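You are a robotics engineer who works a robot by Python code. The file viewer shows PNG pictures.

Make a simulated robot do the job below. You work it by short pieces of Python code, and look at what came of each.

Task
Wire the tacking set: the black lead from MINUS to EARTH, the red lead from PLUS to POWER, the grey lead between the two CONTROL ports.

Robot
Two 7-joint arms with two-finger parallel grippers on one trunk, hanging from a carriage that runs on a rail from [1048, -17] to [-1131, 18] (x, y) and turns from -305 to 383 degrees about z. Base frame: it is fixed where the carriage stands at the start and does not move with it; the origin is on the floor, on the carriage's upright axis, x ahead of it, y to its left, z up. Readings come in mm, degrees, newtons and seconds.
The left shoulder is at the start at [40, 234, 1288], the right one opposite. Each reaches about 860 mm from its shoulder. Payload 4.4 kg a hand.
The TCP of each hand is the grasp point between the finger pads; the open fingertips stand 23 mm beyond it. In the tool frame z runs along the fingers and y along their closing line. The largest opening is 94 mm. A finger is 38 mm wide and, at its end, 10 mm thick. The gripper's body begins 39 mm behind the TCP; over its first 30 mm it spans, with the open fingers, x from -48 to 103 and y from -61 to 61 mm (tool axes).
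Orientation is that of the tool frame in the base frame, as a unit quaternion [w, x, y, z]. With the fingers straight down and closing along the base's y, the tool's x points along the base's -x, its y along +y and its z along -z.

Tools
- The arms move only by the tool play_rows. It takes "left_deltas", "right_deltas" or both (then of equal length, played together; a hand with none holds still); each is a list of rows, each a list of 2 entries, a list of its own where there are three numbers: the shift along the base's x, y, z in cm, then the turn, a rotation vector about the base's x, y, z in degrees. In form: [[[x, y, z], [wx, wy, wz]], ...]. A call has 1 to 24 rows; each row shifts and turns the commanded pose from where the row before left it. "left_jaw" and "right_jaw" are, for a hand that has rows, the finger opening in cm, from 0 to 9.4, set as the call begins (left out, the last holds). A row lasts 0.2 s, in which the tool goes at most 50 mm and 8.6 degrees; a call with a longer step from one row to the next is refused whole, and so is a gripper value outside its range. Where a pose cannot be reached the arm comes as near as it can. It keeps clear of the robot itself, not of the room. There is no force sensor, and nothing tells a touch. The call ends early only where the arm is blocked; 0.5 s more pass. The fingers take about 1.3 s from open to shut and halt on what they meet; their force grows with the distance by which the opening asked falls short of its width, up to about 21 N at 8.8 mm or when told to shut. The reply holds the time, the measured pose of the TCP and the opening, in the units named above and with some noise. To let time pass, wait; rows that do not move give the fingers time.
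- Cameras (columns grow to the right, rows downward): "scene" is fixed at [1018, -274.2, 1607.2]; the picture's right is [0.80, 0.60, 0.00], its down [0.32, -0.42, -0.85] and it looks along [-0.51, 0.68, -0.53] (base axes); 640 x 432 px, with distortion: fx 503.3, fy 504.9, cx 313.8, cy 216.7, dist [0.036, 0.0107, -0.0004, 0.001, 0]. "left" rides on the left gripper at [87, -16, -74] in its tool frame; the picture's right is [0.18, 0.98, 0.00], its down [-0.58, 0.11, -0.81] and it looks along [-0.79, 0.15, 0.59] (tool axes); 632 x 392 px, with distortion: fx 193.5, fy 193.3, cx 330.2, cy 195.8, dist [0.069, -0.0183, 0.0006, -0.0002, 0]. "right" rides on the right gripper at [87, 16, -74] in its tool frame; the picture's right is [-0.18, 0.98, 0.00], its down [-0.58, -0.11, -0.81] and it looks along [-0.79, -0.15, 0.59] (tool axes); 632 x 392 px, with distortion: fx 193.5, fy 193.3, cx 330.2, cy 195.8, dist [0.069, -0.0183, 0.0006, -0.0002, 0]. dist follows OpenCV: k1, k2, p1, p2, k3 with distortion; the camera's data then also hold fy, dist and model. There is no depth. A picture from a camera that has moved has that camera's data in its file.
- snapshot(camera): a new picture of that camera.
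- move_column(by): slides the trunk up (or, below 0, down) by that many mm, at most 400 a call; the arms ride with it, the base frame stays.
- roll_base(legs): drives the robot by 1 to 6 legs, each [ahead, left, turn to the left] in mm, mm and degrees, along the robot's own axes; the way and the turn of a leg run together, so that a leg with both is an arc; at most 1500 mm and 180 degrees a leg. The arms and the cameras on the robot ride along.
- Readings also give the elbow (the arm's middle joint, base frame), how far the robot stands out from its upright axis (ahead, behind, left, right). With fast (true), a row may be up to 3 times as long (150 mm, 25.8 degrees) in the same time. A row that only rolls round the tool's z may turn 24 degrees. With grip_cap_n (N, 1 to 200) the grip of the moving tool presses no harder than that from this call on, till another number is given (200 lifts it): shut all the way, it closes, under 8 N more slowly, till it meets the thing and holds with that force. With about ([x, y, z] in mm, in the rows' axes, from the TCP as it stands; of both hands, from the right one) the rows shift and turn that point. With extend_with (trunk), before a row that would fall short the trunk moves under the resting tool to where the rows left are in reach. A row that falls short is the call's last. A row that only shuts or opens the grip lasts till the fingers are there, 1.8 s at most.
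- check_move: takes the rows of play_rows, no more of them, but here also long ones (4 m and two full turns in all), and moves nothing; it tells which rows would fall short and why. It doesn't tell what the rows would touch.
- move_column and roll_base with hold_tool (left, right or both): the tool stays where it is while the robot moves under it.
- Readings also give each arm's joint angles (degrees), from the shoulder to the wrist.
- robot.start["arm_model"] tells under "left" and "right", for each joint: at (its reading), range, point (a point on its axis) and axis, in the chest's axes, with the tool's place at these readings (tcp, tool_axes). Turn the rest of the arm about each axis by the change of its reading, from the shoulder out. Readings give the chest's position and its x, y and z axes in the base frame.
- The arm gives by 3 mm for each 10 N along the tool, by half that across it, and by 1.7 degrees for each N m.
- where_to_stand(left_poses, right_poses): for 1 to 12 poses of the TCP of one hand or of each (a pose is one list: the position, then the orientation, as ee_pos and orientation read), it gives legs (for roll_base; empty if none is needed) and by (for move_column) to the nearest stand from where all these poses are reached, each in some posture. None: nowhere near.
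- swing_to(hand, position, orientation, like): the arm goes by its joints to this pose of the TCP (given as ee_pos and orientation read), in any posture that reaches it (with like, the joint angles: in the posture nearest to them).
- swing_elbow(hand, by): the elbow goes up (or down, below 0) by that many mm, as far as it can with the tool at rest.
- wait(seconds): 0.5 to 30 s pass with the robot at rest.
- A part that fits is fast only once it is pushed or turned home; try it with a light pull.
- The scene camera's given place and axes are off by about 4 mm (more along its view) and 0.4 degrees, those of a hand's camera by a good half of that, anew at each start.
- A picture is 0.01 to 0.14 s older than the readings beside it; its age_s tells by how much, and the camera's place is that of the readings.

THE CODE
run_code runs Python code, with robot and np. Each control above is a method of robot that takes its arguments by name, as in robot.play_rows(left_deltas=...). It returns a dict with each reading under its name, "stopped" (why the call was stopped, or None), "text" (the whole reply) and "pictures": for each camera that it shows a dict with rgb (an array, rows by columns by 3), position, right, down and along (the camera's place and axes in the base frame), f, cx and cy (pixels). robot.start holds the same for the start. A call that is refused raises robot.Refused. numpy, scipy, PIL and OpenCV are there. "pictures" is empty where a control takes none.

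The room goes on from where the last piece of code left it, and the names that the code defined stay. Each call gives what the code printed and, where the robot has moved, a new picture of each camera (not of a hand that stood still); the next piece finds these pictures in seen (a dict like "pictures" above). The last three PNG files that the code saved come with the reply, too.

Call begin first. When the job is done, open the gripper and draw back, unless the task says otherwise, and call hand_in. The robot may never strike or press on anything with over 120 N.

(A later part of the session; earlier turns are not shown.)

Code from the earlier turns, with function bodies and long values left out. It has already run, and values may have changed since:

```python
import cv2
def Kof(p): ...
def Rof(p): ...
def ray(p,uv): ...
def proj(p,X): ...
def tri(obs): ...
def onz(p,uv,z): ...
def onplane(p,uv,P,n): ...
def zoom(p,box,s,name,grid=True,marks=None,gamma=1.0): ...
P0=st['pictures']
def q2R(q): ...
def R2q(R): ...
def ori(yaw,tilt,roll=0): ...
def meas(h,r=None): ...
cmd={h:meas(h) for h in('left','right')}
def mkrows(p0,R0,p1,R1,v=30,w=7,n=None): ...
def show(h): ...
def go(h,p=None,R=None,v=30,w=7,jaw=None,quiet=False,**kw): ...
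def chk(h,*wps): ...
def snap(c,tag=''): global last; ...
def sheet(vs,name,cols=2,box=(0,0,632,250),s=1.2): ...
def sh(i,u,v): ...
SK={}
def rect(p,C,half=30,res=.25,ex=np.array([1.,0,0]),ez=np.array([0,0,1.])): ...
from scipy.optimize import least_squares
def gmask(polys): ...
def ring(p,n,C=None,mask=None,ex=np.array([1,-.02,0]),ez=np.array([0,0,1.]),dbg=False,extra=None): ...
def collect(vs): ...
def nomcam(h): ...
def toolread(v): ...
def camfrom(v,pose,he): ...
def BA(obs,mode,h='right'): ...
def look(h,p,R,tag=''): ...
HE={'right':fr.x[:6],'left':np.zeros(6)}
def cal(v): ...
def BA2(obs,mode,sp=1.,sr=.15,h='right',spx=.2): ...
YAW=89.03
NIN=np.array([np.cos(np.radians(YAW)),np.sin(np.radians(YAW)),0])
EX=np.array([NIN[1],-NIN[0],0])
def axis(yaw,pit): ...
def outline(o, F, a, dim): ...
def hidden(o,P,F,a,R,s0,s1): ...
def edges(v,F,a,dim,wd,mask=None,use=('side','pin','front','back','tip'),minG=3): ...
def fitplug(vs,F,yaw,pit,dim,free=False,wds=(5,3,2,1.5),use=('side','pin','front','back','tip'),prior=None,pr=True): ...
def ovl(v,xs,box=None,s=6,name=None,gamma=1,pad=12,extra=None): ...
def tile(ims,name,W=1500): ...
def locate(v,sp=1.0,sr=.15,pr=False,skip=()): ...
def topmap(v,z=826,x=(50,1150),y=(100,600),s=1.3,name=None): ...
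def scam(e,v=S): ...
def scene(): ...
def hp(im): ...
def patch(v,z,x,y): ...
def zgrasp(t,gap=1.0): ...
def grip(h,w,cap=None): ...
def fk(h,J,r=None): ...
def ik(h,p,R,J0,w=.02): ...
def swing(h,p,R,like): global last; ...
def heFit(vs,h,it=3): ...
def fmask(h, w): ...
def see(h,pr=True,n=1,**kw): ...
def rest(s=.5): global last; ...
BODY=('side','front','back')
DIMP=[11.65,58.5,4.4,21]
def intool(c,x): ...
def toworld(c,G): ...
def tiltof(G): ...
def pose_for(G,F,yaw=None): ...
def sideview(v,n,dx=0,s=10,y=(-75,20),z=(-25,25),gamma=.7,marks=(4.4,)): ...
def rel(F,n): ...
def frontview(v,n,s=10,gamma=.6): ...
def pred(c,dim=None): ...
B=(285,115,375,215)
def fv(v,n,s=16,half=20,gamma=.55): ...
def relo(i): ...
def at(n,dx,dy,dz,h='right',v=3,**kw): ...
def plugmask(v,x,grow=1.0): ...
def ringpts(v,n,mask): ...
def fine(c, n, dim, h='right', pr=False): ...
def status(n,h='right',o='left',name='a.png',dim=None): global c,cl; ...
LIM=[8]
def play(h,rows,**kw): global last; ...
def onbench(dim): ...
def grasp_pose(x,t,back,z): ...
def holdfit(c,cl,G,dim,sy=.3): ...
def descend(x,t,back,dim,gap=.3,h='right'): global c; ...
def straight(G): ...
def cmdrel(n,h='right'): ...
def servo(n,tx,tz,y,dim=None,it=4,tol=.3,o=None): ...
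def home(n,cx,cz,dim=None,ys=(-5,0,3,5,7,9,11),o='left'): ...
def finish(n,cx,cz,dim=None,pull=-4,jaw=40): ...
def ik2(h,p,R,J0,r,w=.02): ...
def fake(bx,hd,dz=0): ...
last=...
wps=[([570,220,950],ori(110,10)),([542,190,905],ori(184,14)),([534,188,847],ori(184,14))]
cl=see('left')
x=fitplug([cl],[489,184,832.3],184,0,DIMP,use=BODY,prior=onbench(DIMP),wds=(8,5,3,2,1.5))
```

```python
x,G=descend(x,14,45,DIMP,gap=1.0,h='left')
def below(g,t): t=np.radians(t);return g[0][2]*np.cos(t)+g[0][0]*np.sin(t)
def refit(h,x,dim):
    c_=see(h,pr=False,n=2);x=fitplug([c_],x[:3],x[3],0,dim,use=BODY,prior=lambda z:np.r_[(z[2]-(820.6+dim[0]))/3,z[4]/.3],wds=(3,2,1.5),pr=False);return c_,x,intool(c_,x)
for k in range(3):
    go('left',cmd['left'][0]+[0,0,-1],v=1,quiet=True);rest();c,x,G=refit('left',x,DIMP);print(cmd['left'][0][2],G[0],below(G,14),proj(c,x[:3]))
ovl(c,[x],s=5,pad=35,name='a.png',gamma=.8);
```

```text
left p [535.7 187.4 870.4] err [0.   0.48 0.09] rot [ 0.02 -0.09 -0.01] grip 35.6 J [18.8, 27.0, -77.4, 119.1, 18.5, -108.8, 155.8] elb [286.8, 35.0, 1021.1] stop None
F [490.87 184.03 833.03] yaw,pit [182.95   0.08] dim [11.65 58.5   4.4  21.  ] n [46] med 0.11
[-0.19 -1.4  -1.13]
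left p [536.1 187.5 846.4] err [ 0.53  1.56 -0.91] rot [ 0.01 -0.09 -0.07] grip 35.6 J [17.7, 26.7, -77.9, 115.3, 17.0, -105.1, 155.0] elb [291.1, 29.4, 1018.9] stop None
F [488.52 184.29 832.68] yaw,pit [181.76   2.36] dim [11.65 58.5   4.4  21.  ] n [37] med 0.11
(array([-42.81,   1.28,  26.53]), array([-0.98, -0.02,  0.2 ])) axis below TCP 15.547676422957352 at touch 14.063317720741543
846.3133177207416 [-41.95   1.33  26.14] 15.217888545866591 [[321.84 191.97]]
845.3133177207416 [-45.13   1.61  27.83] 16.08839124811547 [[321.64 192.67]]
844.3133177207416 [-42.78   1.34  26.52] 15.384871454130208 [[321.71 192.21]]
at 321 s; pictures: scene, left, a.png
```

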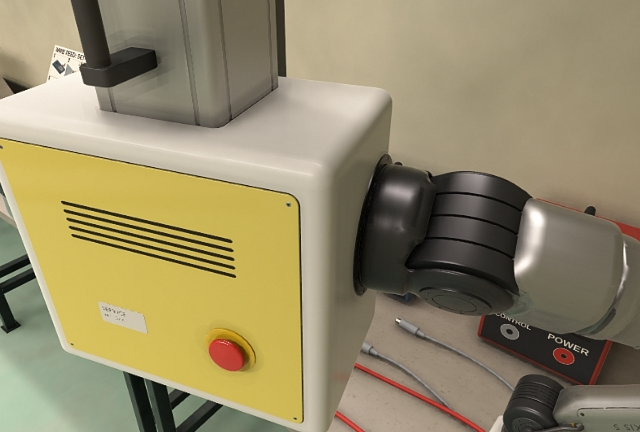

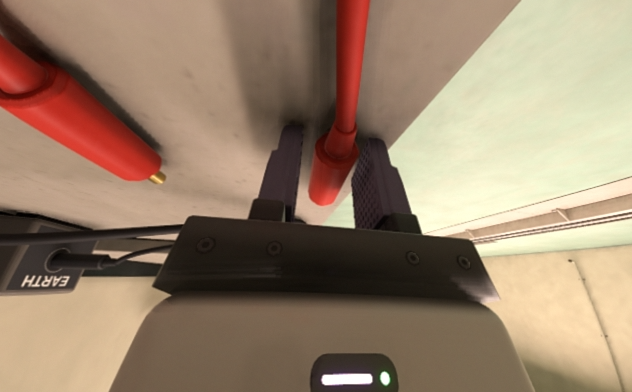

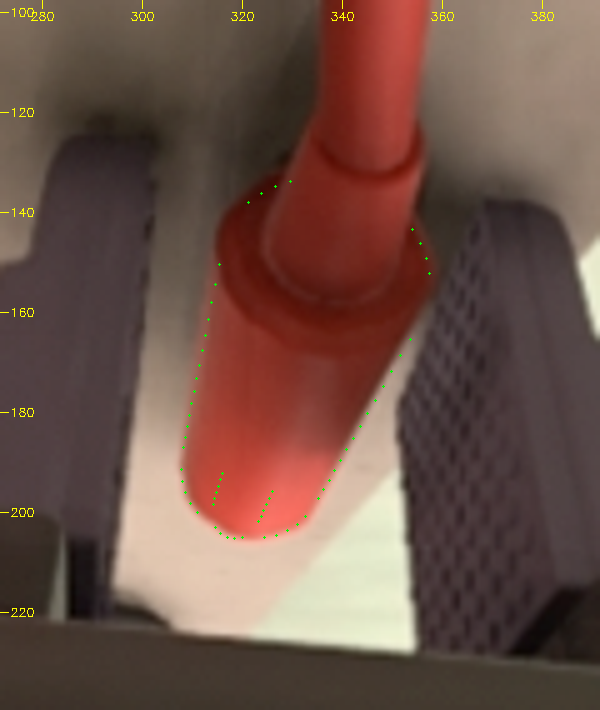

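```python
def fitplug(vs,F,yaw,pit,dim,free=False,wds=(5,3,2,1.5),use=('side','front','back'),prior=None,pr=True):
    x=np.r_[F,yaw,pit,dim].astype(float)
    for wd in wds:
        E=[edges(v,x[:3],axis(*x[3:5]),x[5:],wd,use=use) for v in vs];s=max(.3,wd/5)
        def raw(y):
            z=np.r_[y,x[len(y):]]
            return np.concatenate([((proj(v,outline(np.array(v['position']),z[:3],axis(*z[3:5]),z[5:])[0])-e)*N).sum(1)[ok] for v,(ok,e,N) in zip(vs,E)])
        def res(y):
            z=np.r_[y,x[len(y):]];r_=raw(y);r_=np.sign(r_)*s*np.sqrt(np.log1p((r_/s)**2))/.5
            return np.concatenate([r_,(y-x[:len(y)])*.02]+([prior(z)] if prior else []))
        f=least_squares(res,x if free else x[:5]);m=np.median(np.abs(raw(f.x)));x=np.r_[f.x,x[len(f.x):]]
    if pr: print('F',x[:3],'yaw,pit',x[3:5],'dim',x[5:],'n',[int(e[0].sum()) for e in E],'med',round(m,2))
    return x
go('left',[*cmd['left'][0][:2],847.2],v=1.5);rest()
x=np.r_[490.8,184.3,832.3,183,0,DIMP]
c,x,G=refit('left',x,DIMP);print(G,below(G,14),tiltof(G));a0=ovl(c,[x],box=(290,115,380,215),s=6,gamma=.8)
grip('left',0,200);rest(1);print(last['left_grip_width'])
go('left',cmd['left'][0]+[0,0,6],v=2);rest(1);print(last['left_grip_width'])
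c=see('left',n=2);BL=(290,115,380,215)
tile([a0,ovl(c,[pred(c)],box=BL,s=6,gamma=.8)],'a.png')
```

```text
left p [536.1 187.7 846.3] err [ 0.53  1.76 -0.9 ] rot [ 0.   -0.33 -0.18] grip 35.5 J [17.6, 26.8, -77.7, 115.3, 17.0, -104.9, 154.8] elb [288.7, 30.4, 1018.3] stop None
(array([-40.4 ,   1.04,  25.22]), array([-0.97, -0.01,  0.23])) 14.700811362241545 13.575642969931852
grip 22.8
22.8
left p [536.2 186.9 852.4] err [ 0.63  0.96 -0.8 ] rot [ 0.02 -0.33 -0.07] grip 22.8 J [17.7, 26.8, -77.4, 116.3, 17.2, -105.8, 154.9] elb [291.5, 29.9, 1020.3] stop None
22.8
166 tool [536.23 188.44 853.34] corr [ 0.25  0.3  -0.23 -0.04 -0.03 -0.07] ['earth'] cost 0.3
at 327 s; pictures: scene, left, a.png
```

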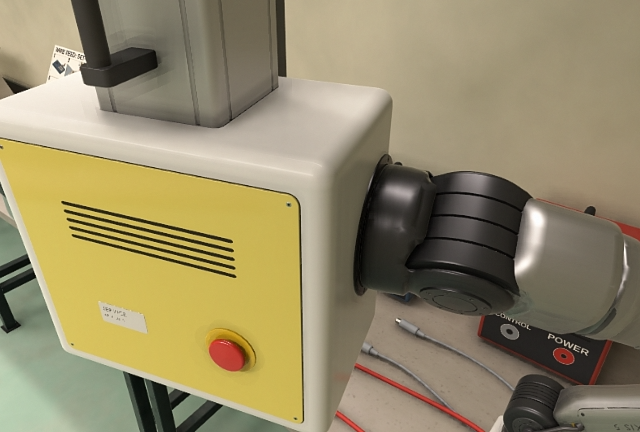

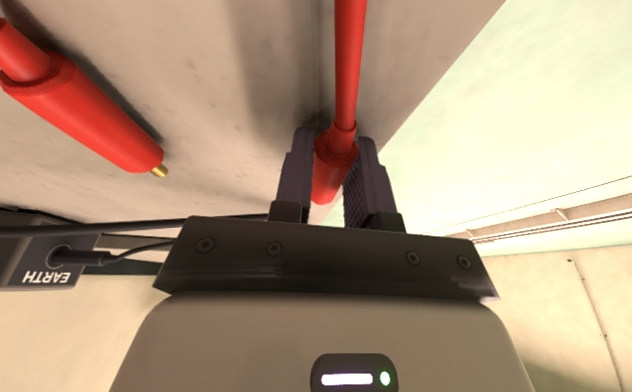

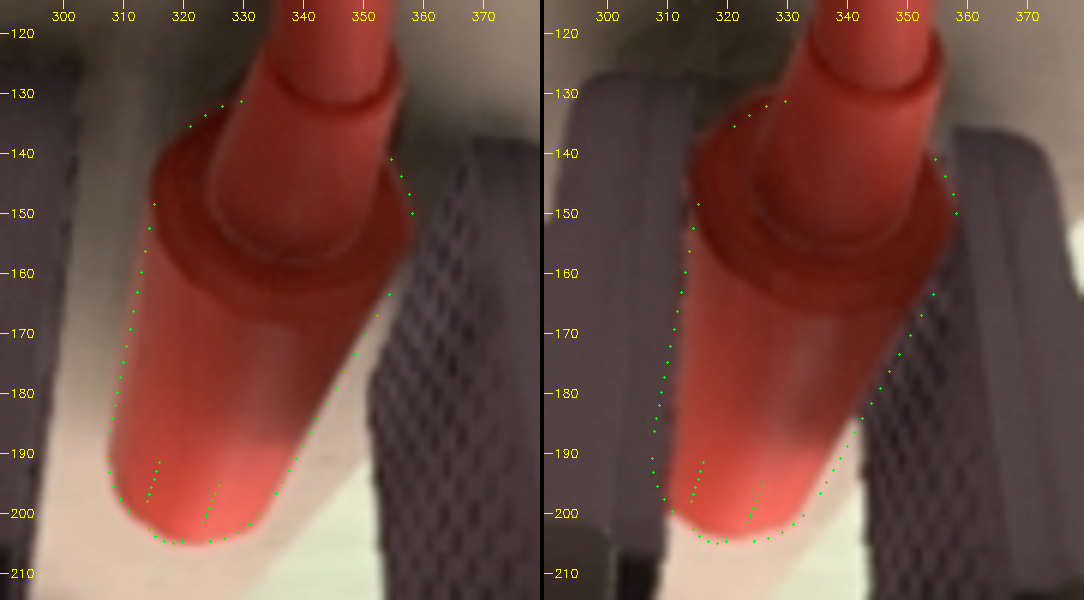

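```python
GL=G
go('left',[536,185,875],v=8)
go('right',[*cmd['right'][0][:2],844],v=4)
grip('right',36)
go('right',[985,265,930],v=15)
go('left',[534,135,880],v=10)
go('right',[760,330,960],ori(130,10))
rest();c=see('right');topmap(c,z=828,x=(350,1050),y=(100,520),s=1.4,name='a.png')
chk('right',([560,300,910],ori(184,14)),([538,297,847],ori(184,14)))
```

```text
left p [537.1 184.7 875.2] err [ 1.1 -0.3  0.2] rot [ 0.02 -0.33 -0.07] grip 22.8 J [18.5, 27.1, -77.1, 120.1, 18.5, -109.4, 155.8] elb [286.0, 32.8, 1022.7] stop None
right p [993.3 260.3 844.1] err [ 2.  -0.2  0.1] rot [0. 0. 0.] grip 9.8 J [32.5, 74.2, -102.5, 123.2, -153.4, 50.5, -85.0] elb [1225.7, 254.0, 1234.2] stop None
grip 35.7
right p [985.7 264.9 930.2] err [ 0.7 -0.1  0.2] rot [0. 0. 0.] grip 35.7 J [37.0, 83.1, -98.7, 136.9, -146.2, 58.0, -89.3] elb [1250.3, 236.8, 1285.0] stop None
left p [535.5 135.4 879.5] err [ 1.5  0.4 -0.5] rot [ 0.02 -0.33 -0.07] grip 22.8 J [14.4, 30.4, -80.1, 125.9, 14.5, -110.6, 159.1] elb [277.3, 3.9, 1021.8] stop None
right p [760.5 329.8 957.6] err [ 0.5 -0.2 -2.4] rot [-0.17 -0.17  0.11] grip 35.7 J [52.5, 48.0, -96.7, 132.7, -141.4, 79.0, -113.4] elb [1094.3, 372.8, 1180.8] stop None
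167 tool [762.26 331.29 957.17] corr [-0.31 -0.21 -0.34 -0.03  0.1  -0.  ] ['ctl', 'fctl', 'pow'] cost 0.5
every row is in reach
at 337 s; pictures: scene, right, left, a.png
```

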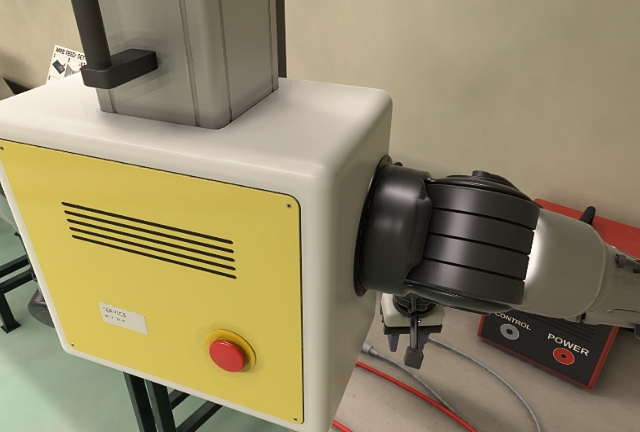

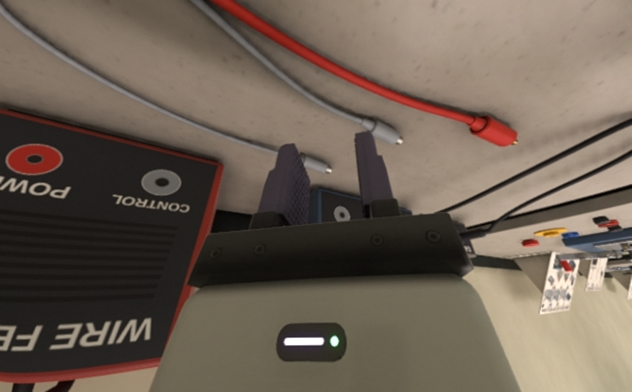

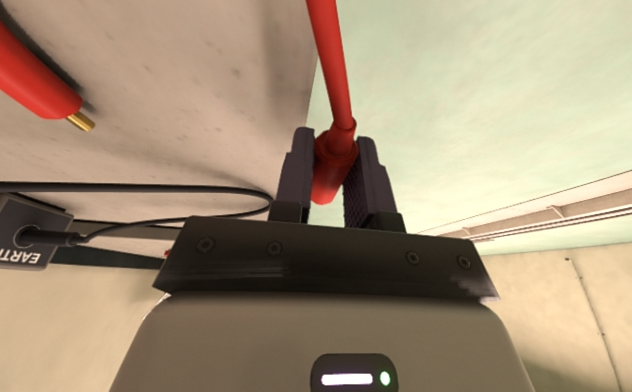

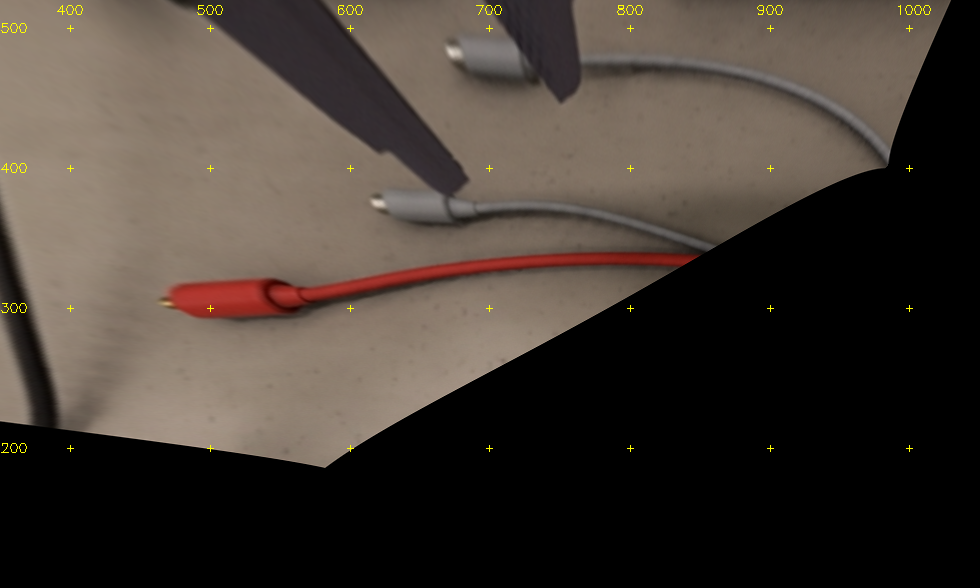

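```python
x=fitplug([c],[492,304,832.3],184,0,DIMP,use=BODY,prior=onbench(DIMP),wds=(6,4,3,2,1.5))
go('right',[650,315,940],ori(160,12))
assert last['right_elbow'][1]<440
p,R=grasp_pose(x,14,57,908);go('right',p,R);rest()
assert last['right_elbow'][1]<450
c=see('right');x=fitplug([c],x[:3],x[3],0,DIMP,use=BODY,prior=onbench(DIMP))
x,G=descend(x,14,45,DIMP,gap=.2)
ovl(c,[x],s=5,pad=35,name='a.png',gamma=.8);
```

```text
F [498.49 303.6  832.19] yaw,pit [183.51  -0.09] dim [11.65 58.5   4.4  21.  ] n [46] med 0.11
right p [651.1 316.7 939.3] err [ 1.1  1.7 -0.7] rot [-0.16 -0.2   0.1 ] grip 35.7 J [56.9, 30.6, -101.6, 121.8, -137.9, 74.2, -135.5] elb [986.2, 406.5, 1156.6] stop None
right p [557.1 307.2 907.3] err [ 1.72  0.11 -0.7 ] rot [-0.13 -0.32  0.09] grip 35.7 J [59.4, 16.2, -105.5, 105.9, -131.0, 64.5, -157.6] elb [890.9, 413.9, 1153.3] stop None
168 tool [558.18 306.18 906.02] corr [ 0.44  0.3   0.36  0.04  0.   -0.04] ['minus', 'plus'] cost 0.3
F [497.66 303.47 832.31] yaw,pit [183.27   0.03] dim [11.65 58.5   4.4  21.  ] n [46] med 0.09
right p [542.5 306.  868.3] err [-0.09 -0.03 -1.21] rot [-0.14 -0.21  0.22] grip 35.7 J [56.4, 13.2, -106.9, 98.5, -132.5, 60.7, -159.4] elb [875.1, 400.9, 1133.5] stop None
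F [497.7  303.75 832.29] yaw,pit [183.26   0.08] dim [11.65 58.5   4.4  21.  ] n [46] med 0.1
[-2.71 -0.22  1.43]
right p [541.5 305.6 846.4] err [ 0.81 -0.28 -0.11] rot [-0.04 -0.32  0.1 ] grip 35.8 J [57.0, 11.4, -110.7, 94.8, -132.4, 56.5, -158.2] elb [863.8, 400.4, 1136.9] stop None
F [498.1  303.05 832.51] yaw,pit [183.34   0.06] dim [11.65 58.5   4.4  21.  ] n [43] med 0.11
(array([-40.73,  -0.06,  24.04]), array([-0.97,  0.  ,  0.24])) axis below TCP 13.741957798059502 at touch 14.063317720741543
at 344 s; pictures: scene, right, a.png
```

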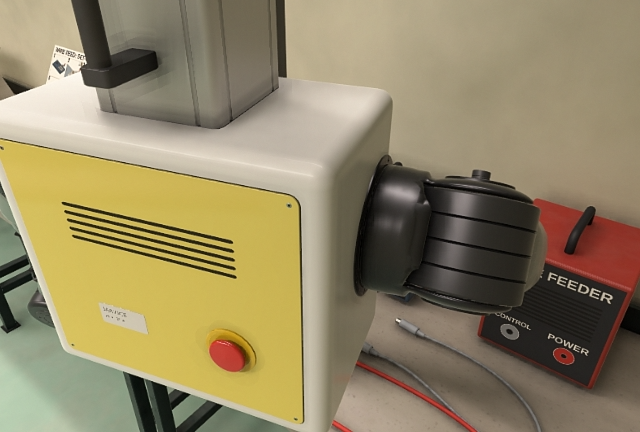

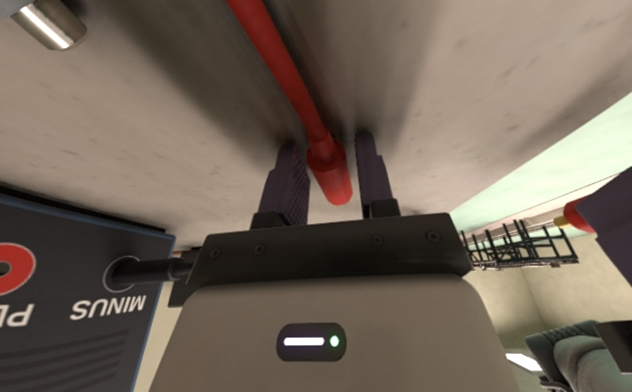

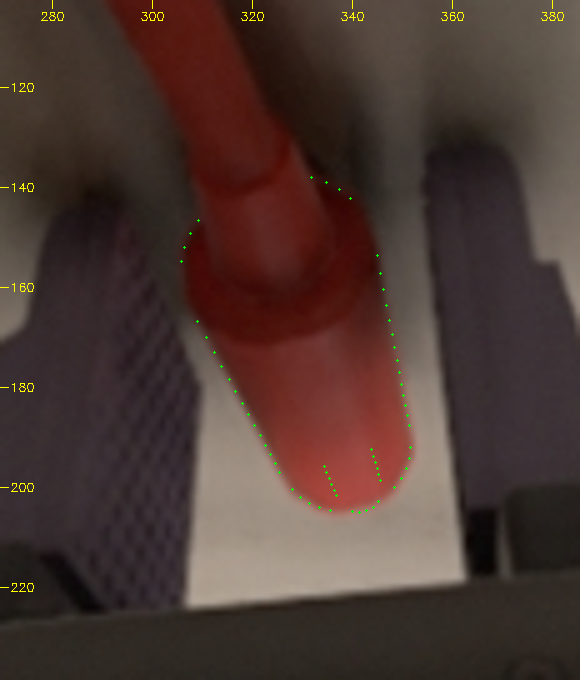

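```python
grip('right',0,200);rest(1)
go('right',cmd['right'][0]+[0,0,6],v=2);rest(1);assert last['right_grip_width']>20
GR=straight(G);G=GR
go('right',cmd['right'][0]+[10,5,55],v=8)
def go2(pl,Rl,pr_,Rr,v=15,w=4):
    global last
    n=max(len(mkrows(*cmd['left'],pl,Rl,v,w)),len(mkrows(*cmd['right'],pr_,Rr,v,w)));assert n<=24
    a,b=mkrows(*cmd['left'],pl,Rl,n=n),mkrows(*cmd['right'],pr_,Rr,n=n)
    t=robot.check_move(left_deltas=a,right_deltas=b)['text']
    if 'every row' not in t: print(t);raise RuntimeError('check')
    last=robot.play_rows(left_deltas=a,right_deltas=b);cmd['left']=(np.array(pl,float),Rl);cmd['right']=(np.array(pr_,float),Rr);show('left');show('right')
    for h in cmd:
        if last['stopped'] or np.linalg.norm(meas(h)[0]-cmd[h][0])>8:
            print(last['text']);cmd['left']=meas('left');cmd['right']=meas('right');raise RuntimeError('short')
go2([515,190,895],ori(160,14),[660,365,920],ori(150,14))
go2([515,290,915],ori(125,14),[800,400,920],ori(118,14))
```

```text
grip 22.6
right p [541.7 305.7 851.7] err [ 1.01 -0.18 -0.81] rot [-0.18  0.02 -0.01] grip 22.6 J [57.5, 11.7, -110.5, 95.6, -132.2, 56.8, -157.9] elb [866.7, 400.9, 1141.7] stop None
right p [550.7 308.8 906.7] err [ 0.01 -2.08 -0.81] rot [-0.18  0.02 -0.01] grip 22.6 J [62.5, 14.8, -108.8, 104.8, -129.4, 61.4, -155.6] elb [880.4, 421.0, 1169.4] stop None
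left p [516.7 191.2 894. ] err [ 1.7  1.2 -1. ] rot [ 0.12 -0.03  0.26] grip 22.8 J [25.4, 32.1, -83.4, 125.5, 19.6, -106.2, 138.9] elb [250.4, 53.0, 1048.6] stop None
right p [661.6 363.7 920.4] err [ 1.6 -1.3  0.4] rot [ 0.06  0.14 -0.25] grip 22.6 J [59.3, 33.0, -103.6, 116.0, -138.7, 67.0, -129.1] elb [1000.7, 414.9, 1176.0] stop None
left p [517.6 289.9 914.5] err [ 2.6 -0.1 -0.5] rot [-0.02 -0.01  0.17] grip 22.8 J [41.3, 30.2, -87.7, 118.3, 29.1, -93.8, 105.8] elb [236.3, 131.7, 1095.7] stop None
right p [800.9 400.5 918.8] err [ 0.9  0.5 -1.2] rot [ 0.15 -0.   -0.13] grip 22.8 J [53.6, 53.4, -98.8, 122.2, -144.4, 66.4, -109.2] elb [1120.7, 361.2, 1196.8] stop None
at 356 s; pictures: scene, right, left
```

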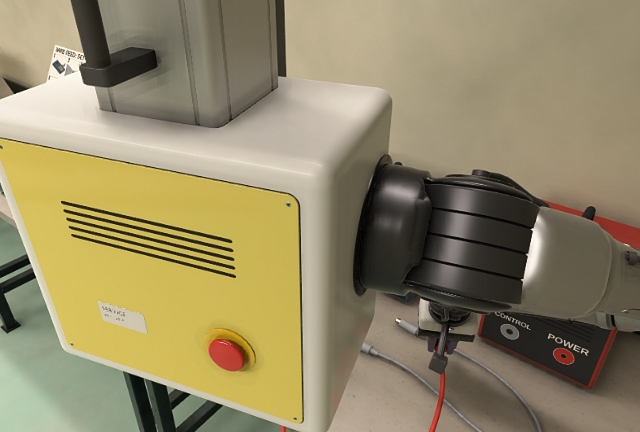

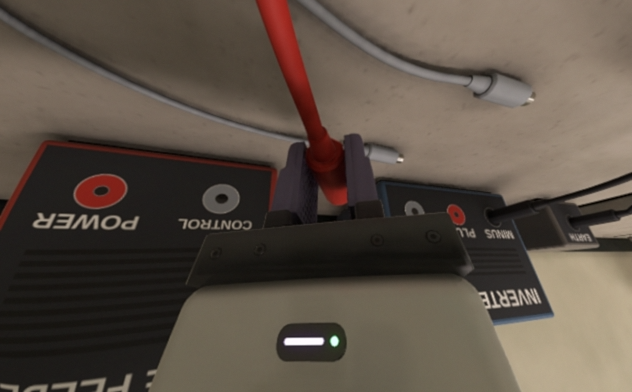

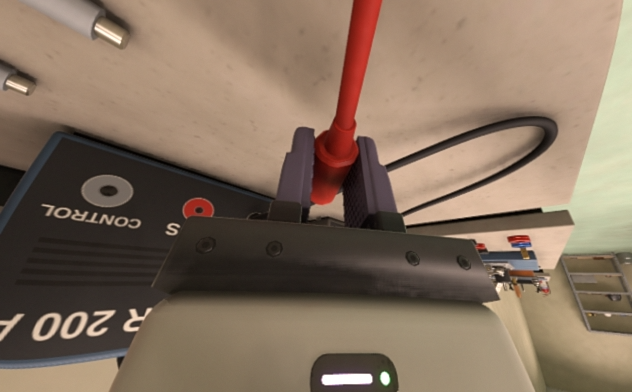

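```python
GL=(GL[0]*[1,0,1]+[0,.3,0],straight(GL)[1])
p,R=pose_for(GL,SK['plus']-NIN*45)
go2(p+[0,-30,15],R,[830,420,920],ori(110,14))
go('left',p,R,v=8);rest()
def nearmask(h,w):
    v=camfrom(dict(P0[h],cam=h),(np.zeros(3),np.eye(3)),HE[h]);m=np.zeros((392,632),np.uint8);sg=1 if h=='right' else -1
    c_=np.array([[x,sg*(w/2+y),z] for x in(-19,19) for y in(0,15) for z in(-35,23)])
    cv2.fillConvexPoly(m,cv2.convexHull(np.round(proj(v,c_)).astype(np.int32)),1);return cv2.dilate(m,np.ones((5,5),np.uint8))
def inhand(c,G,dim,sdep=.4):
    v=dict(c);v['mask']=nearmask(c['cam'],last[c['cam']+'_grip_width']);F,yw,pt=toworld(c,G);t0=tiltof(G);u=G[0]-nomcam(c['cam'])[0];u/=np.linalg.norm(u)
    def prior(z):
        g=intool(c,z);return np.r_[(g[0]-G[0])@u/sdep,np.degrees(g[1][1])/.4,(tiltof(g)-t0)/.6]
    x=fitplug([v],F,yw,pt,dim,wds=(3,2,1.5),prior=prior);g=intool(c,x);print(g[0],np.degrees(g[1][1]).round(2),tiltof(g).round(2));return x,g
cl=see('left',n=3);c=see('right',n=3)
xl,gl=inhand(cl,GL,DIMP);xr,gr=inhand(c,GR,DIMP);print(GL[0],GR[0])
tile([ovl(cl,[xl],box=BL,s=7,gamma=.8),ovl(c,[xr],box=B,s=7,gamma=.8)],'a.png')
```

```text
left p [529.4 422.5 910.2] err [ 2.    0.33 -0.12] rot [-0.17 -0.11 -0.19] grip 22.8 J [54.4, 22.9, -90.5, 96.8, 43.3, -73.8, 62.4] elb [264.7, 208.1, 1141.0] stop None
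right p [829.  419.8 920.7] err [-1.  -0.2  0.7] rot [ 0.09  0.12 -0.13] grip 22.8 J [53.1, 57.1, -97.0, 120.9, -143.1, 65.1, -105.9] elb [1141.7, 351.5, 1209.7] stop None
left p [527.9 452.3 894.6] err [ 0.5   0.13 -0.72] rot [-0.17 -0.13 -0.02] grip 22.8 J [54.3, 19.9, -89.8, 88.6, 44.6, -70.6, 58.2] elb [278.1, 217.2, 1137.7] stop None
171 tool [529.45 451.92 895.8 ] corr [ 0.56 -0.13  0.23  0.01  0.03 -0.04] ['ctl', 'earth'] cost 0.3
172 tool [830.66 419.71 919.54] corr [ 0.33 -0.02 -0.3  -0.01 -0.06 -0.05] ['minus', 'plus', 'ctl', 'pow'] cost 0.8
F [529.52 496.59 880.04] yaw,pit [88.94  0.3 ] dim [11.65 58.5   4.4  21.  ] n [27] med 0.21
[-39.78   0.76  25.7 ] 0.01 13.11
F [815.52 462.29 905.86] yaw,pit [110.19   0.24] dim [11.65 58.5   4.4  21.  ] n [25] med 0.19
[-40.52  -0.35  24.24] 0.22 13.81
[-40.4    0.3   25.22] [-40.73   0.2   24.04]
at 360 s; pictures: scene, right, left, a.png
```

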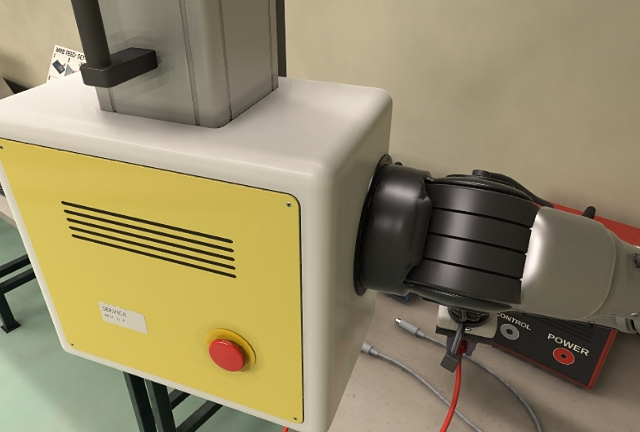

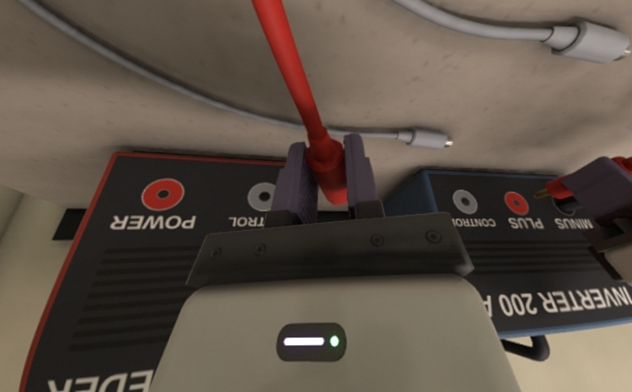

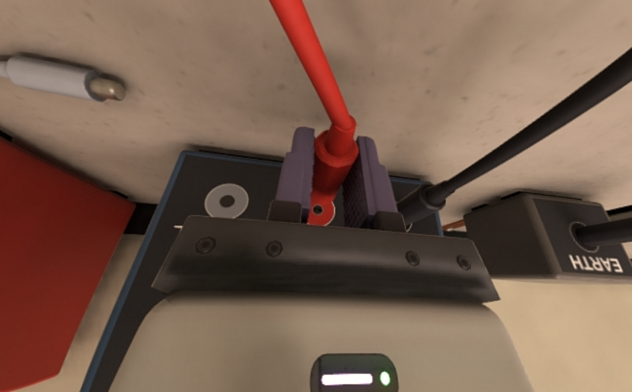

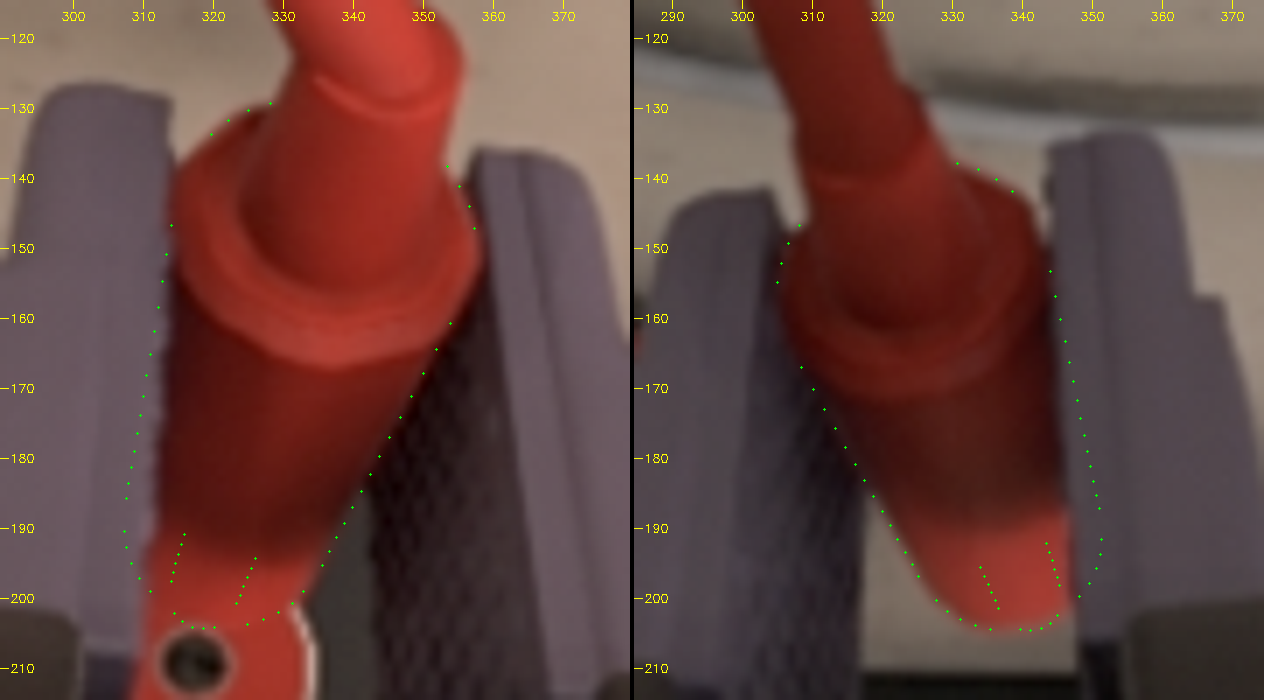

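```python
GL=(gl[0]*[1,0,1]+[0,.9,0],straight(gl)[1]);G=GL
GR=(gr[0]*[1,0,1]+[0,-.6,0],straight(gr)[1])
def servo(n,tx,tz,y,dim=None,it=4,tol=.3,o=None,h='right'):
    k=cmdrel(n,h);cx,cz=k[0],k[2]
    for i in range(it):
        at(n,cx,y-4,cz,v=4,h=h);at(n,cx,y,cz,v=2,h=h);d,i1=status(n,name=None,dim=dim,o=o,h=h)
        if abs(d[0]-tx)<tol and abs(d[2]-tz)<tol: break
        cx+=.6*(tx-d[0]);cz+=.6*(tz-d[2])
    return cx,cz
go('right',[760,410,915],ori(135,14),v=12,w=4)
go('left',*pose_for(G,SK['plus']-NIN*30-EX*1.0),v=5)
cx,cz=servo('plus',0,.3,-22.5,h='left')
d,i1=status('plus',h='left',o='right')
```

```text
right p [759.3 410.1 915.3] err [-0.7  0.1  0.3] rot [ 0.13  0.26 -0.16] grip 22.9 J [56.9, 48.0, -100.8, 117.9, -140.2, 62.6, -125.1] elb [1090.4, 380.7, 1194.1] stop None
left p [528.2 467.4 894.9] err [ 0.93 -0.39 -1.38] rot [ 0.29 -0.13 -0.02] grip 22.8 J [54.9, 18.2, -89.1, 85.1, 45.8, -69.9, 56.1] elb [291.3, 224.9, 1140.7] stop None
F rel [  2.53 -22.21   0.42] yaw 88.99 pit 0.26 ['ctl', 'earth', 20] | cmd [ -1.  -22.5  -0. ] grip 22.8
F rel [  1.45 -21.58   0.31] yaw 89.0 pit 0.33 ['ctl', 'earth', 21] | cmd [ -2.52 -22.5   -0.07] grip 22.8
F rel [ -0.55 -21.95  -0.8 ] yaw 89.0 pit -0.11 ['ctl', 'earth', 25] | cmd [ -3.39 -22.5   -0.08] grip 22.8
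F rel [ -0.41 -21.43  -0.46] yaw 88.98 pit -0.12 ['ctl', 'earth', 21] | cmd [ -3.06 -22.5    0.58] grip 22.8
F rel [ -0.48 -21.49  -0.52] yaw 88.99 pit -0.12 ['ctl', 'earth', 21] | cmd [ -3.06 -22.5    0.58] grip 22.8
at 372 s; pictures: scene, right, left, a.png
```

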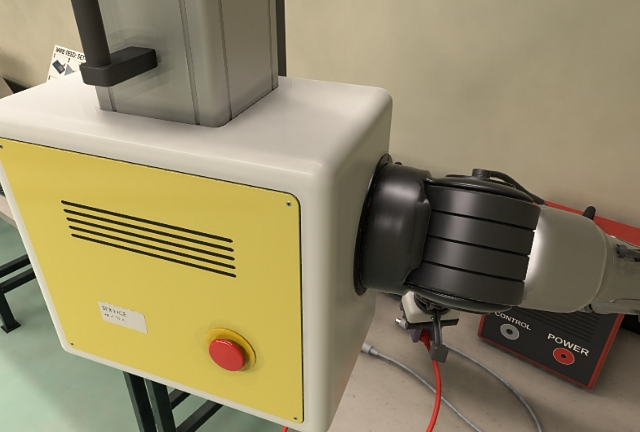

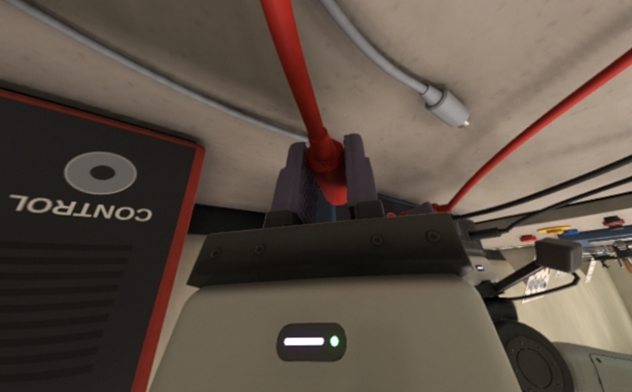

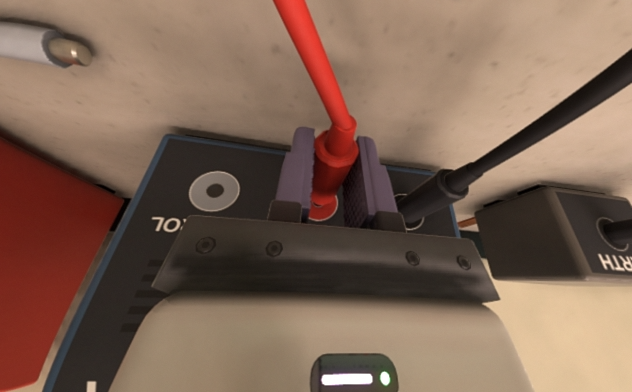

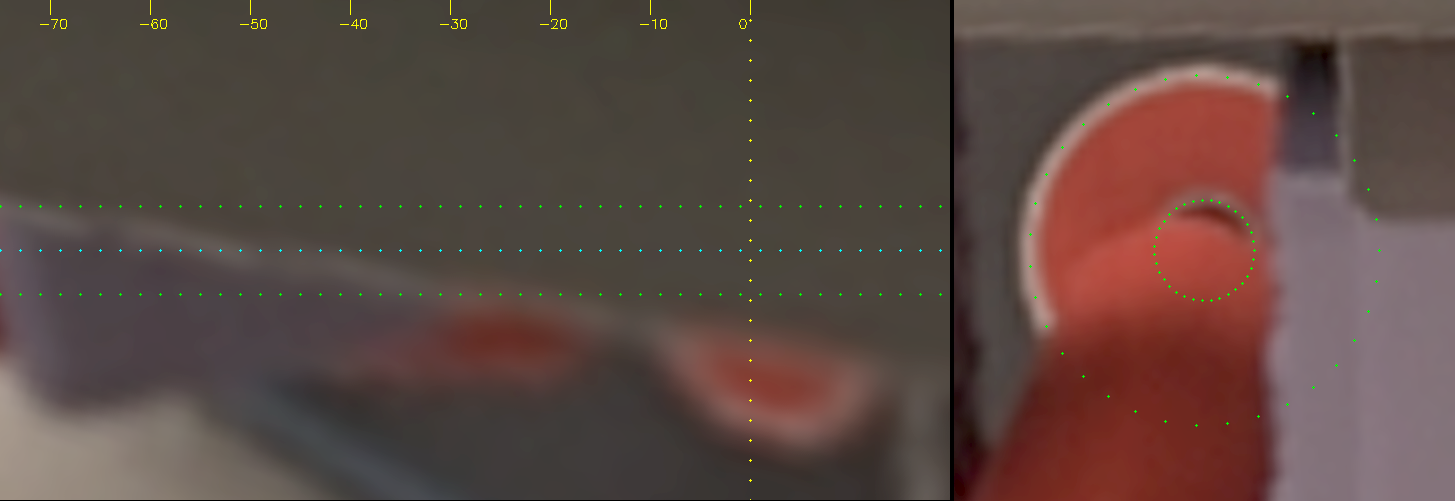

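```python
def enter(n,h,cx,cz,targets,dim=None,Lp=20,push=4.5):
    off=None;log=[]
    for tx,tz in targets:
        if off is not None: cx,cz=tx-off[0],tz-off[1]
        at(n,cx,-Lp-5,cz,v=4,h=h);at(n,cx,-Lp+push,cz,v=2,h=h);d,i1=status(n,name=None,dim=dim,o=None,h=h)
        log.append(np.array([d[0]-cx,d[2]-cz]));off=np.mean(log[-3:],0)
        if d[1]>-Lp+2.6: print('IN');return True,cx,cz
        at(n,cx,-Lp-4,cz,v=4,h=h)
    return False,cx,cz
ok,cx,cz=enter('plus','left',cx,cz,[(0,.3),(0,.3),(0,1),(.7,.5),(-.7,.6),(0,-.4)])
tile([frontview(c,'plus'),ovl(c,[pred(c)],box=BL,s=5,gamma=.8)],'a.png')
```

```text
F rel [ -0.67 -14.36   0.03] yaw 89.02 pit -0.37 ['ctl', 28] | cmd [ -2.81 -15.5    1.04] grip 22.8
IN
at 374 s; pictures: scene, left, a.png
```

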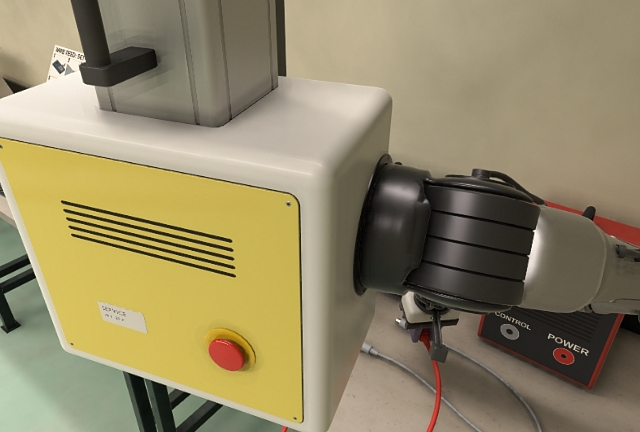

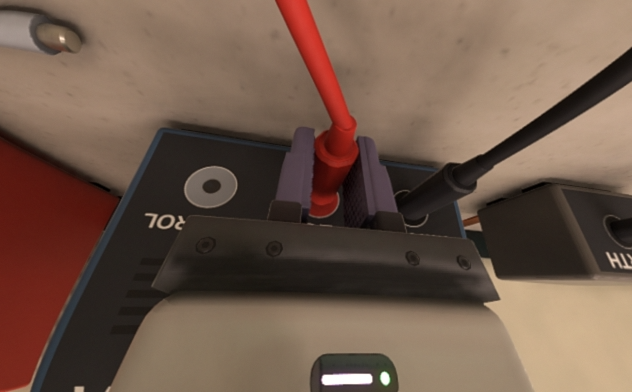

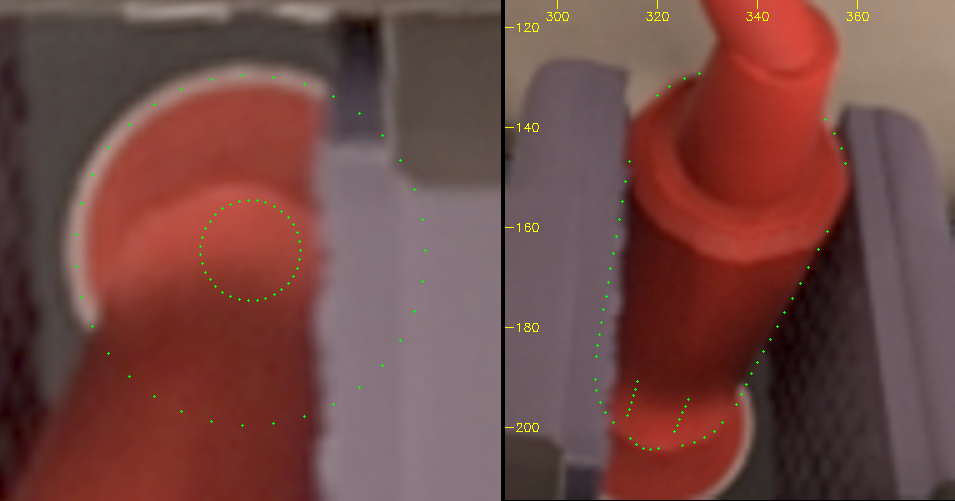

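```python
def home(n,cx,cz,dim=None,ys=(-5,0,3,5,7,9,11),o=None,h='right',done=-1.3):
    LIM[0]=18
    try:
        for y in ys:
            at(n,cx,y,cz,v=1.5,h=h);d,i1=status(n,name=None,dim=dim,o=o,h=h)
            if d[1]>done: break
    finally: LIM[0]=8
    tile(i1+[ovl(c,[pred(c,dim)],box=B if h=='right' else BL,s=5,gamma=.7)],'a.png');return d
def pulltest(n,cx,cz,dim=None,ys=(1,-4,.5),h='right'):
    LIM[0]=18
    try:
        for y in ys: at(n,cx,y,cz,v=2,h=h);d,i1=status(n,name=None,dim=dim,o=None,h=h)
    finally: LIM[0]=8
    return d
d=home('plus',cx+.3,cz,h='left',ys=(-9,-5,-1,2,4,6,8))
if d[1]>-1.3: d=pulltest('plus',cx+.3,cz,h='left',ys=(0,-5,-.8))
```

```text
F rel [ -0.71 -11.36  -0.03] yaw 89.02 pit -0.41 ['ctl', 26] | cmd [-2.51 -9.    1.04] grip 22.8
F rel [-0.63 -6.21 -0.09] yaw 89.23 pit -0.4 ['ctl', 24] | cmd [-2.51 -5.    1.04] grip 22.8
F rel [-0.62 -5.53 -0.09] yaw 89.18 pit -0.57 ['ctl', 23] | cmd [-2.51 -1.    1.04] grip 22.8
F rel [-0.69 -4.37 -0.16] yaw 89.1 pit -0.61 ['ctl', 23] | cmd [-2.51  2.    1.04] grip 22.8
F rel [-0.66 -3.28 -0.28] yaw 88.98 pit -0.42 ['ctl', 23] | cmd [-2.51  4.    1.04] grip 22.8
F rel [-0.62 -1.56 -0.32] yaw 89.25 pit -0.54 ['ctl', 23] | cmd [-2.51  6.    1.04] grip 22.8
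F rel [-0.6  0.6 -0.4] yaw 89.1 pit -0.55 ['ctl', 22] | cmd [-2.51  8.    1.04] grip 22.8
F rel [-0.62  0.75 -0.42] yaw 89.05 pit -0.32 ['ctl', 22] | cmd [-2.51  0.    1.04] grip 22.8
F rel [-0.62  0.55 -0.36] yaw 89.16 pit -0.1 ['ctl', 22] | cmd [-2.51 -5.    1.04] grip 22.8
F rel [-0.66  0.74 -0.4 ] yaw 89.0 pit -0.36 ['ctl', 22] | cmd [-2.51 -0.8   1.04] grip 22.8
at 387 s; pictures: scene, left, a.png
```

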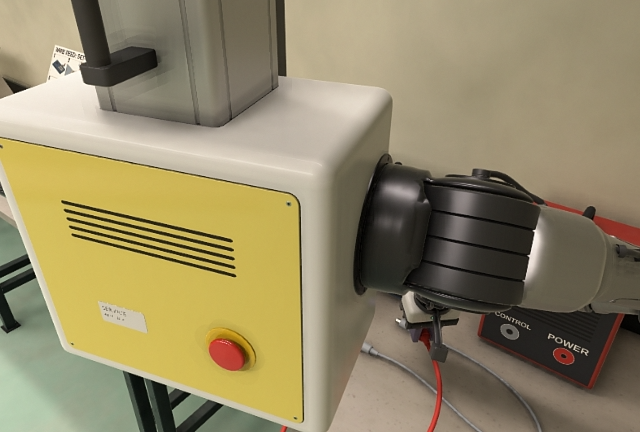

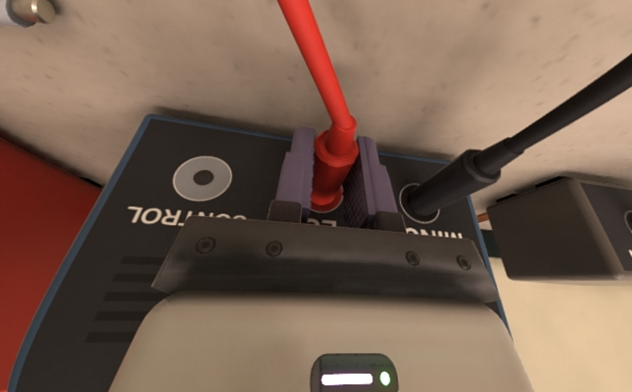

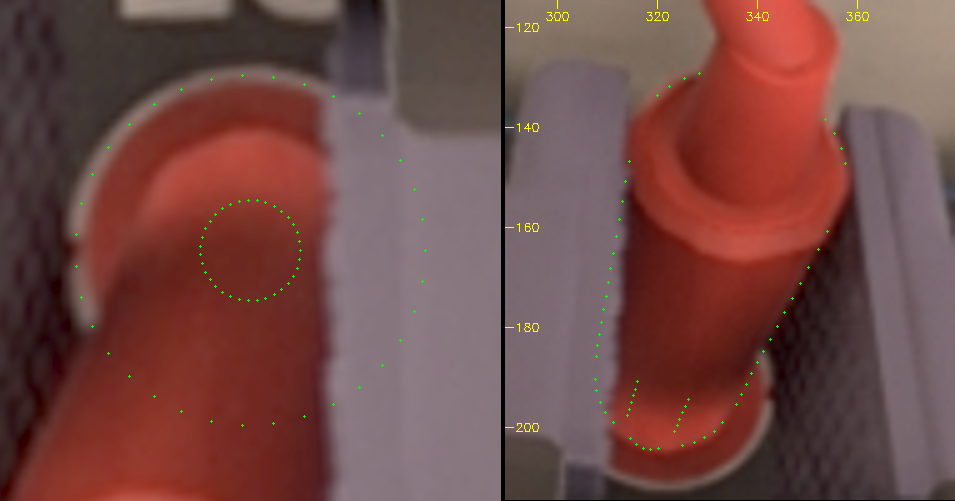

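```python
d=pulltest('plus',cx+.3,cz,h='left',ys=(7,10,0))
grip('left',40);go('left',cmd['left'][0]+[0,-14,45],v=10)
rest();cl=see('left',n=2)
x=fitplug([cl],SK['plus'],YAW,0,DIMP,wds=(2,1.5,1.5),prior=lambda z:np.r_[(z[3]-YAW)/.5,z[4]/.5]);print(rel(x[:3],'plus'))
ovl(cl,[np.r_[SK['plus'],YAW,0,DIMP]],s=6,pad=25,gamma=.7,name='a.png');
```

```text
F rel [-0.62  0.78 -0.38] yaw 89.1 pit -0.39 ['ctl', 22] | cmd [-2.51  7.    1.04] grip 22.8
F rel [-0.67  1.14 -0.55] yaw 89.07 pit -0.47 ['ctl', 22] | cmd [-2.51 10.    1.04] grip 22.8
F rel [-0.61  0.99 -0.52] yaw 89.33 pit -0.26 ['ctl', 22] | cmd [-2.51  0.    1.04] grip 22.8
grip 39.5
left p [525.9 482.5 942.3] err [-0.36 -1.31 -0.02] rot [-0.04 -0.1  -0.27] grip 39.5 J [59.1, 18.8, -87.5, 87.7, 50.2, -73.7, 55.3] elb [280.4, 239.9, 1164.2] stop None
193 tool [528.07 482.99 942.31] corr [ 0.76  0.79 -0.77  0.   -0.07 -0.05] ['plus', 'ctl', 'earth'] cost 1.2
F [528.83 540.93 882.32] yaw,pit [88.92 -0.32] dim [11.65 58.5   4.4  21.  ] n [42] med 0.25
[ 0.23 -1.42  2.04]
at 396 s; pictures: scene, left, a.png
```

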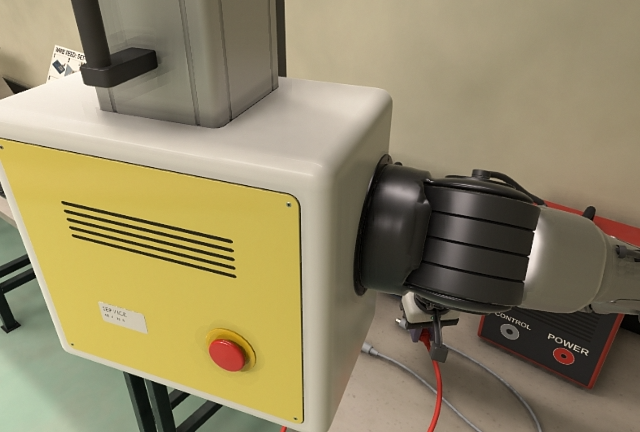

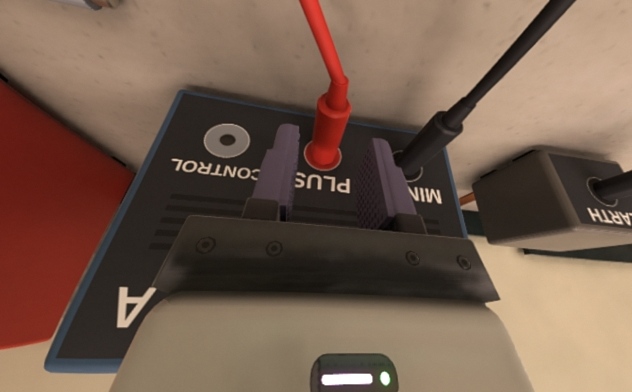

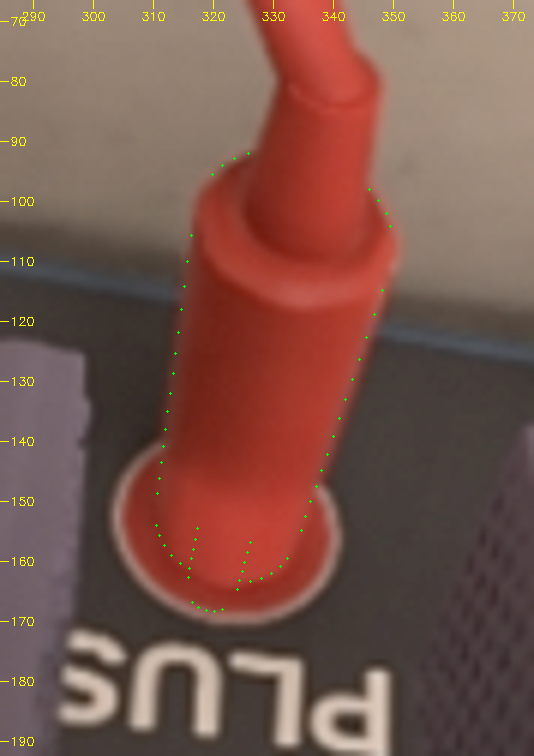

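```python
go('left',[540,420,1000],ori(70,14),v=20)
G=GR
go('right',[880,420,920],ori(105,14),v=15,w=4)
p,R=pose_for(G,SK['pow']-NIN*45);go('right',p+[0,0,10],R,v=12,w=4)
go('right',*pose_for(G,SK['pow']-NIN*30),v=6)
rest();c=see('right',n=3);xr,gr=inhand(c,GR,DIMP)
cx,cz=servo('pow',0,.3,-22.5,it=3)
tile([frontview(c,'pow'),ovl(c,[pred(c)],box=B,s=5,gamma=.8)],'a.png')
```

```text
left p [539.7 419.8 999.2] err [-0.3 -0.2 -0.8] rot [-0.02  0.22  0.16] grip 39.5 J [63.0, 25.4, -89.6, 107.1, 52.9, -77.2, 47.7] elb [241.6, 223.6, 1191.6] stop None
right p [880.7 419.9 920.5] err [ 0.7 -0.1  0.5] rot [ 0.17  0.07 -0.01] grip 22.9 J [50.8, 63.9, -95.9, 121.8, -143.9, 61.9, -104.9] elb [1176.9, 325.1, 1226.1] stop None
right p [986.6 443.1 903.6] err [ 0.94 -1.26 -0.49] rot [-0.08  0.18  0.18] grip 22.9 J [47.1, 74.1, -93.9, 114.8, -140.5, 51.9, -101.3] elb [1220.6, 285.3, 1256.5] stop None
right p [985.3 459.  894.1] err [-0.61 -0.36  0.01] rot [-0.08  0.18  0.18] grip 22.9 J [47.4, 72.3, -93.7, 111.2, -138.9, 50.8, -103.3] elb [1209.9, 290.8, 1251.2] stop None
194 tool [986.74 458.6  893.93] corr [-0.41 -0.18 -0.01 -0.    0.    0.02] ['fctl'] cost 0.1
F [987.95 503.79 880.24] yaw,pit [89.1  -0.02] dim [11.65 58.5   4.4  21.  ] n [26] med 0.15
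[-40.64  -0.58  24.05] -0.1 13.8
F rel [  0.75 -22.84  -0.49] yaw 89.17 pit -0.05 ['fctl', 21] | cmd [  0.  -22.5   0. ] grip 22.9
F rel [ -0.08 -23.54  -0.86] yaw 89.02 pit -0.04 ['fctl', 13] | cmd [ -0.45 -22.5    0.47] grip 22.9
F rel [ -0.5  -23.29  -0.18] yaw 89.1 pit 0.0 ['fctl', 13] | cmd [ -0.4  -22.5    1.17] grip 22.9
at 411 s; pictures: scene, right, left, a.png
```

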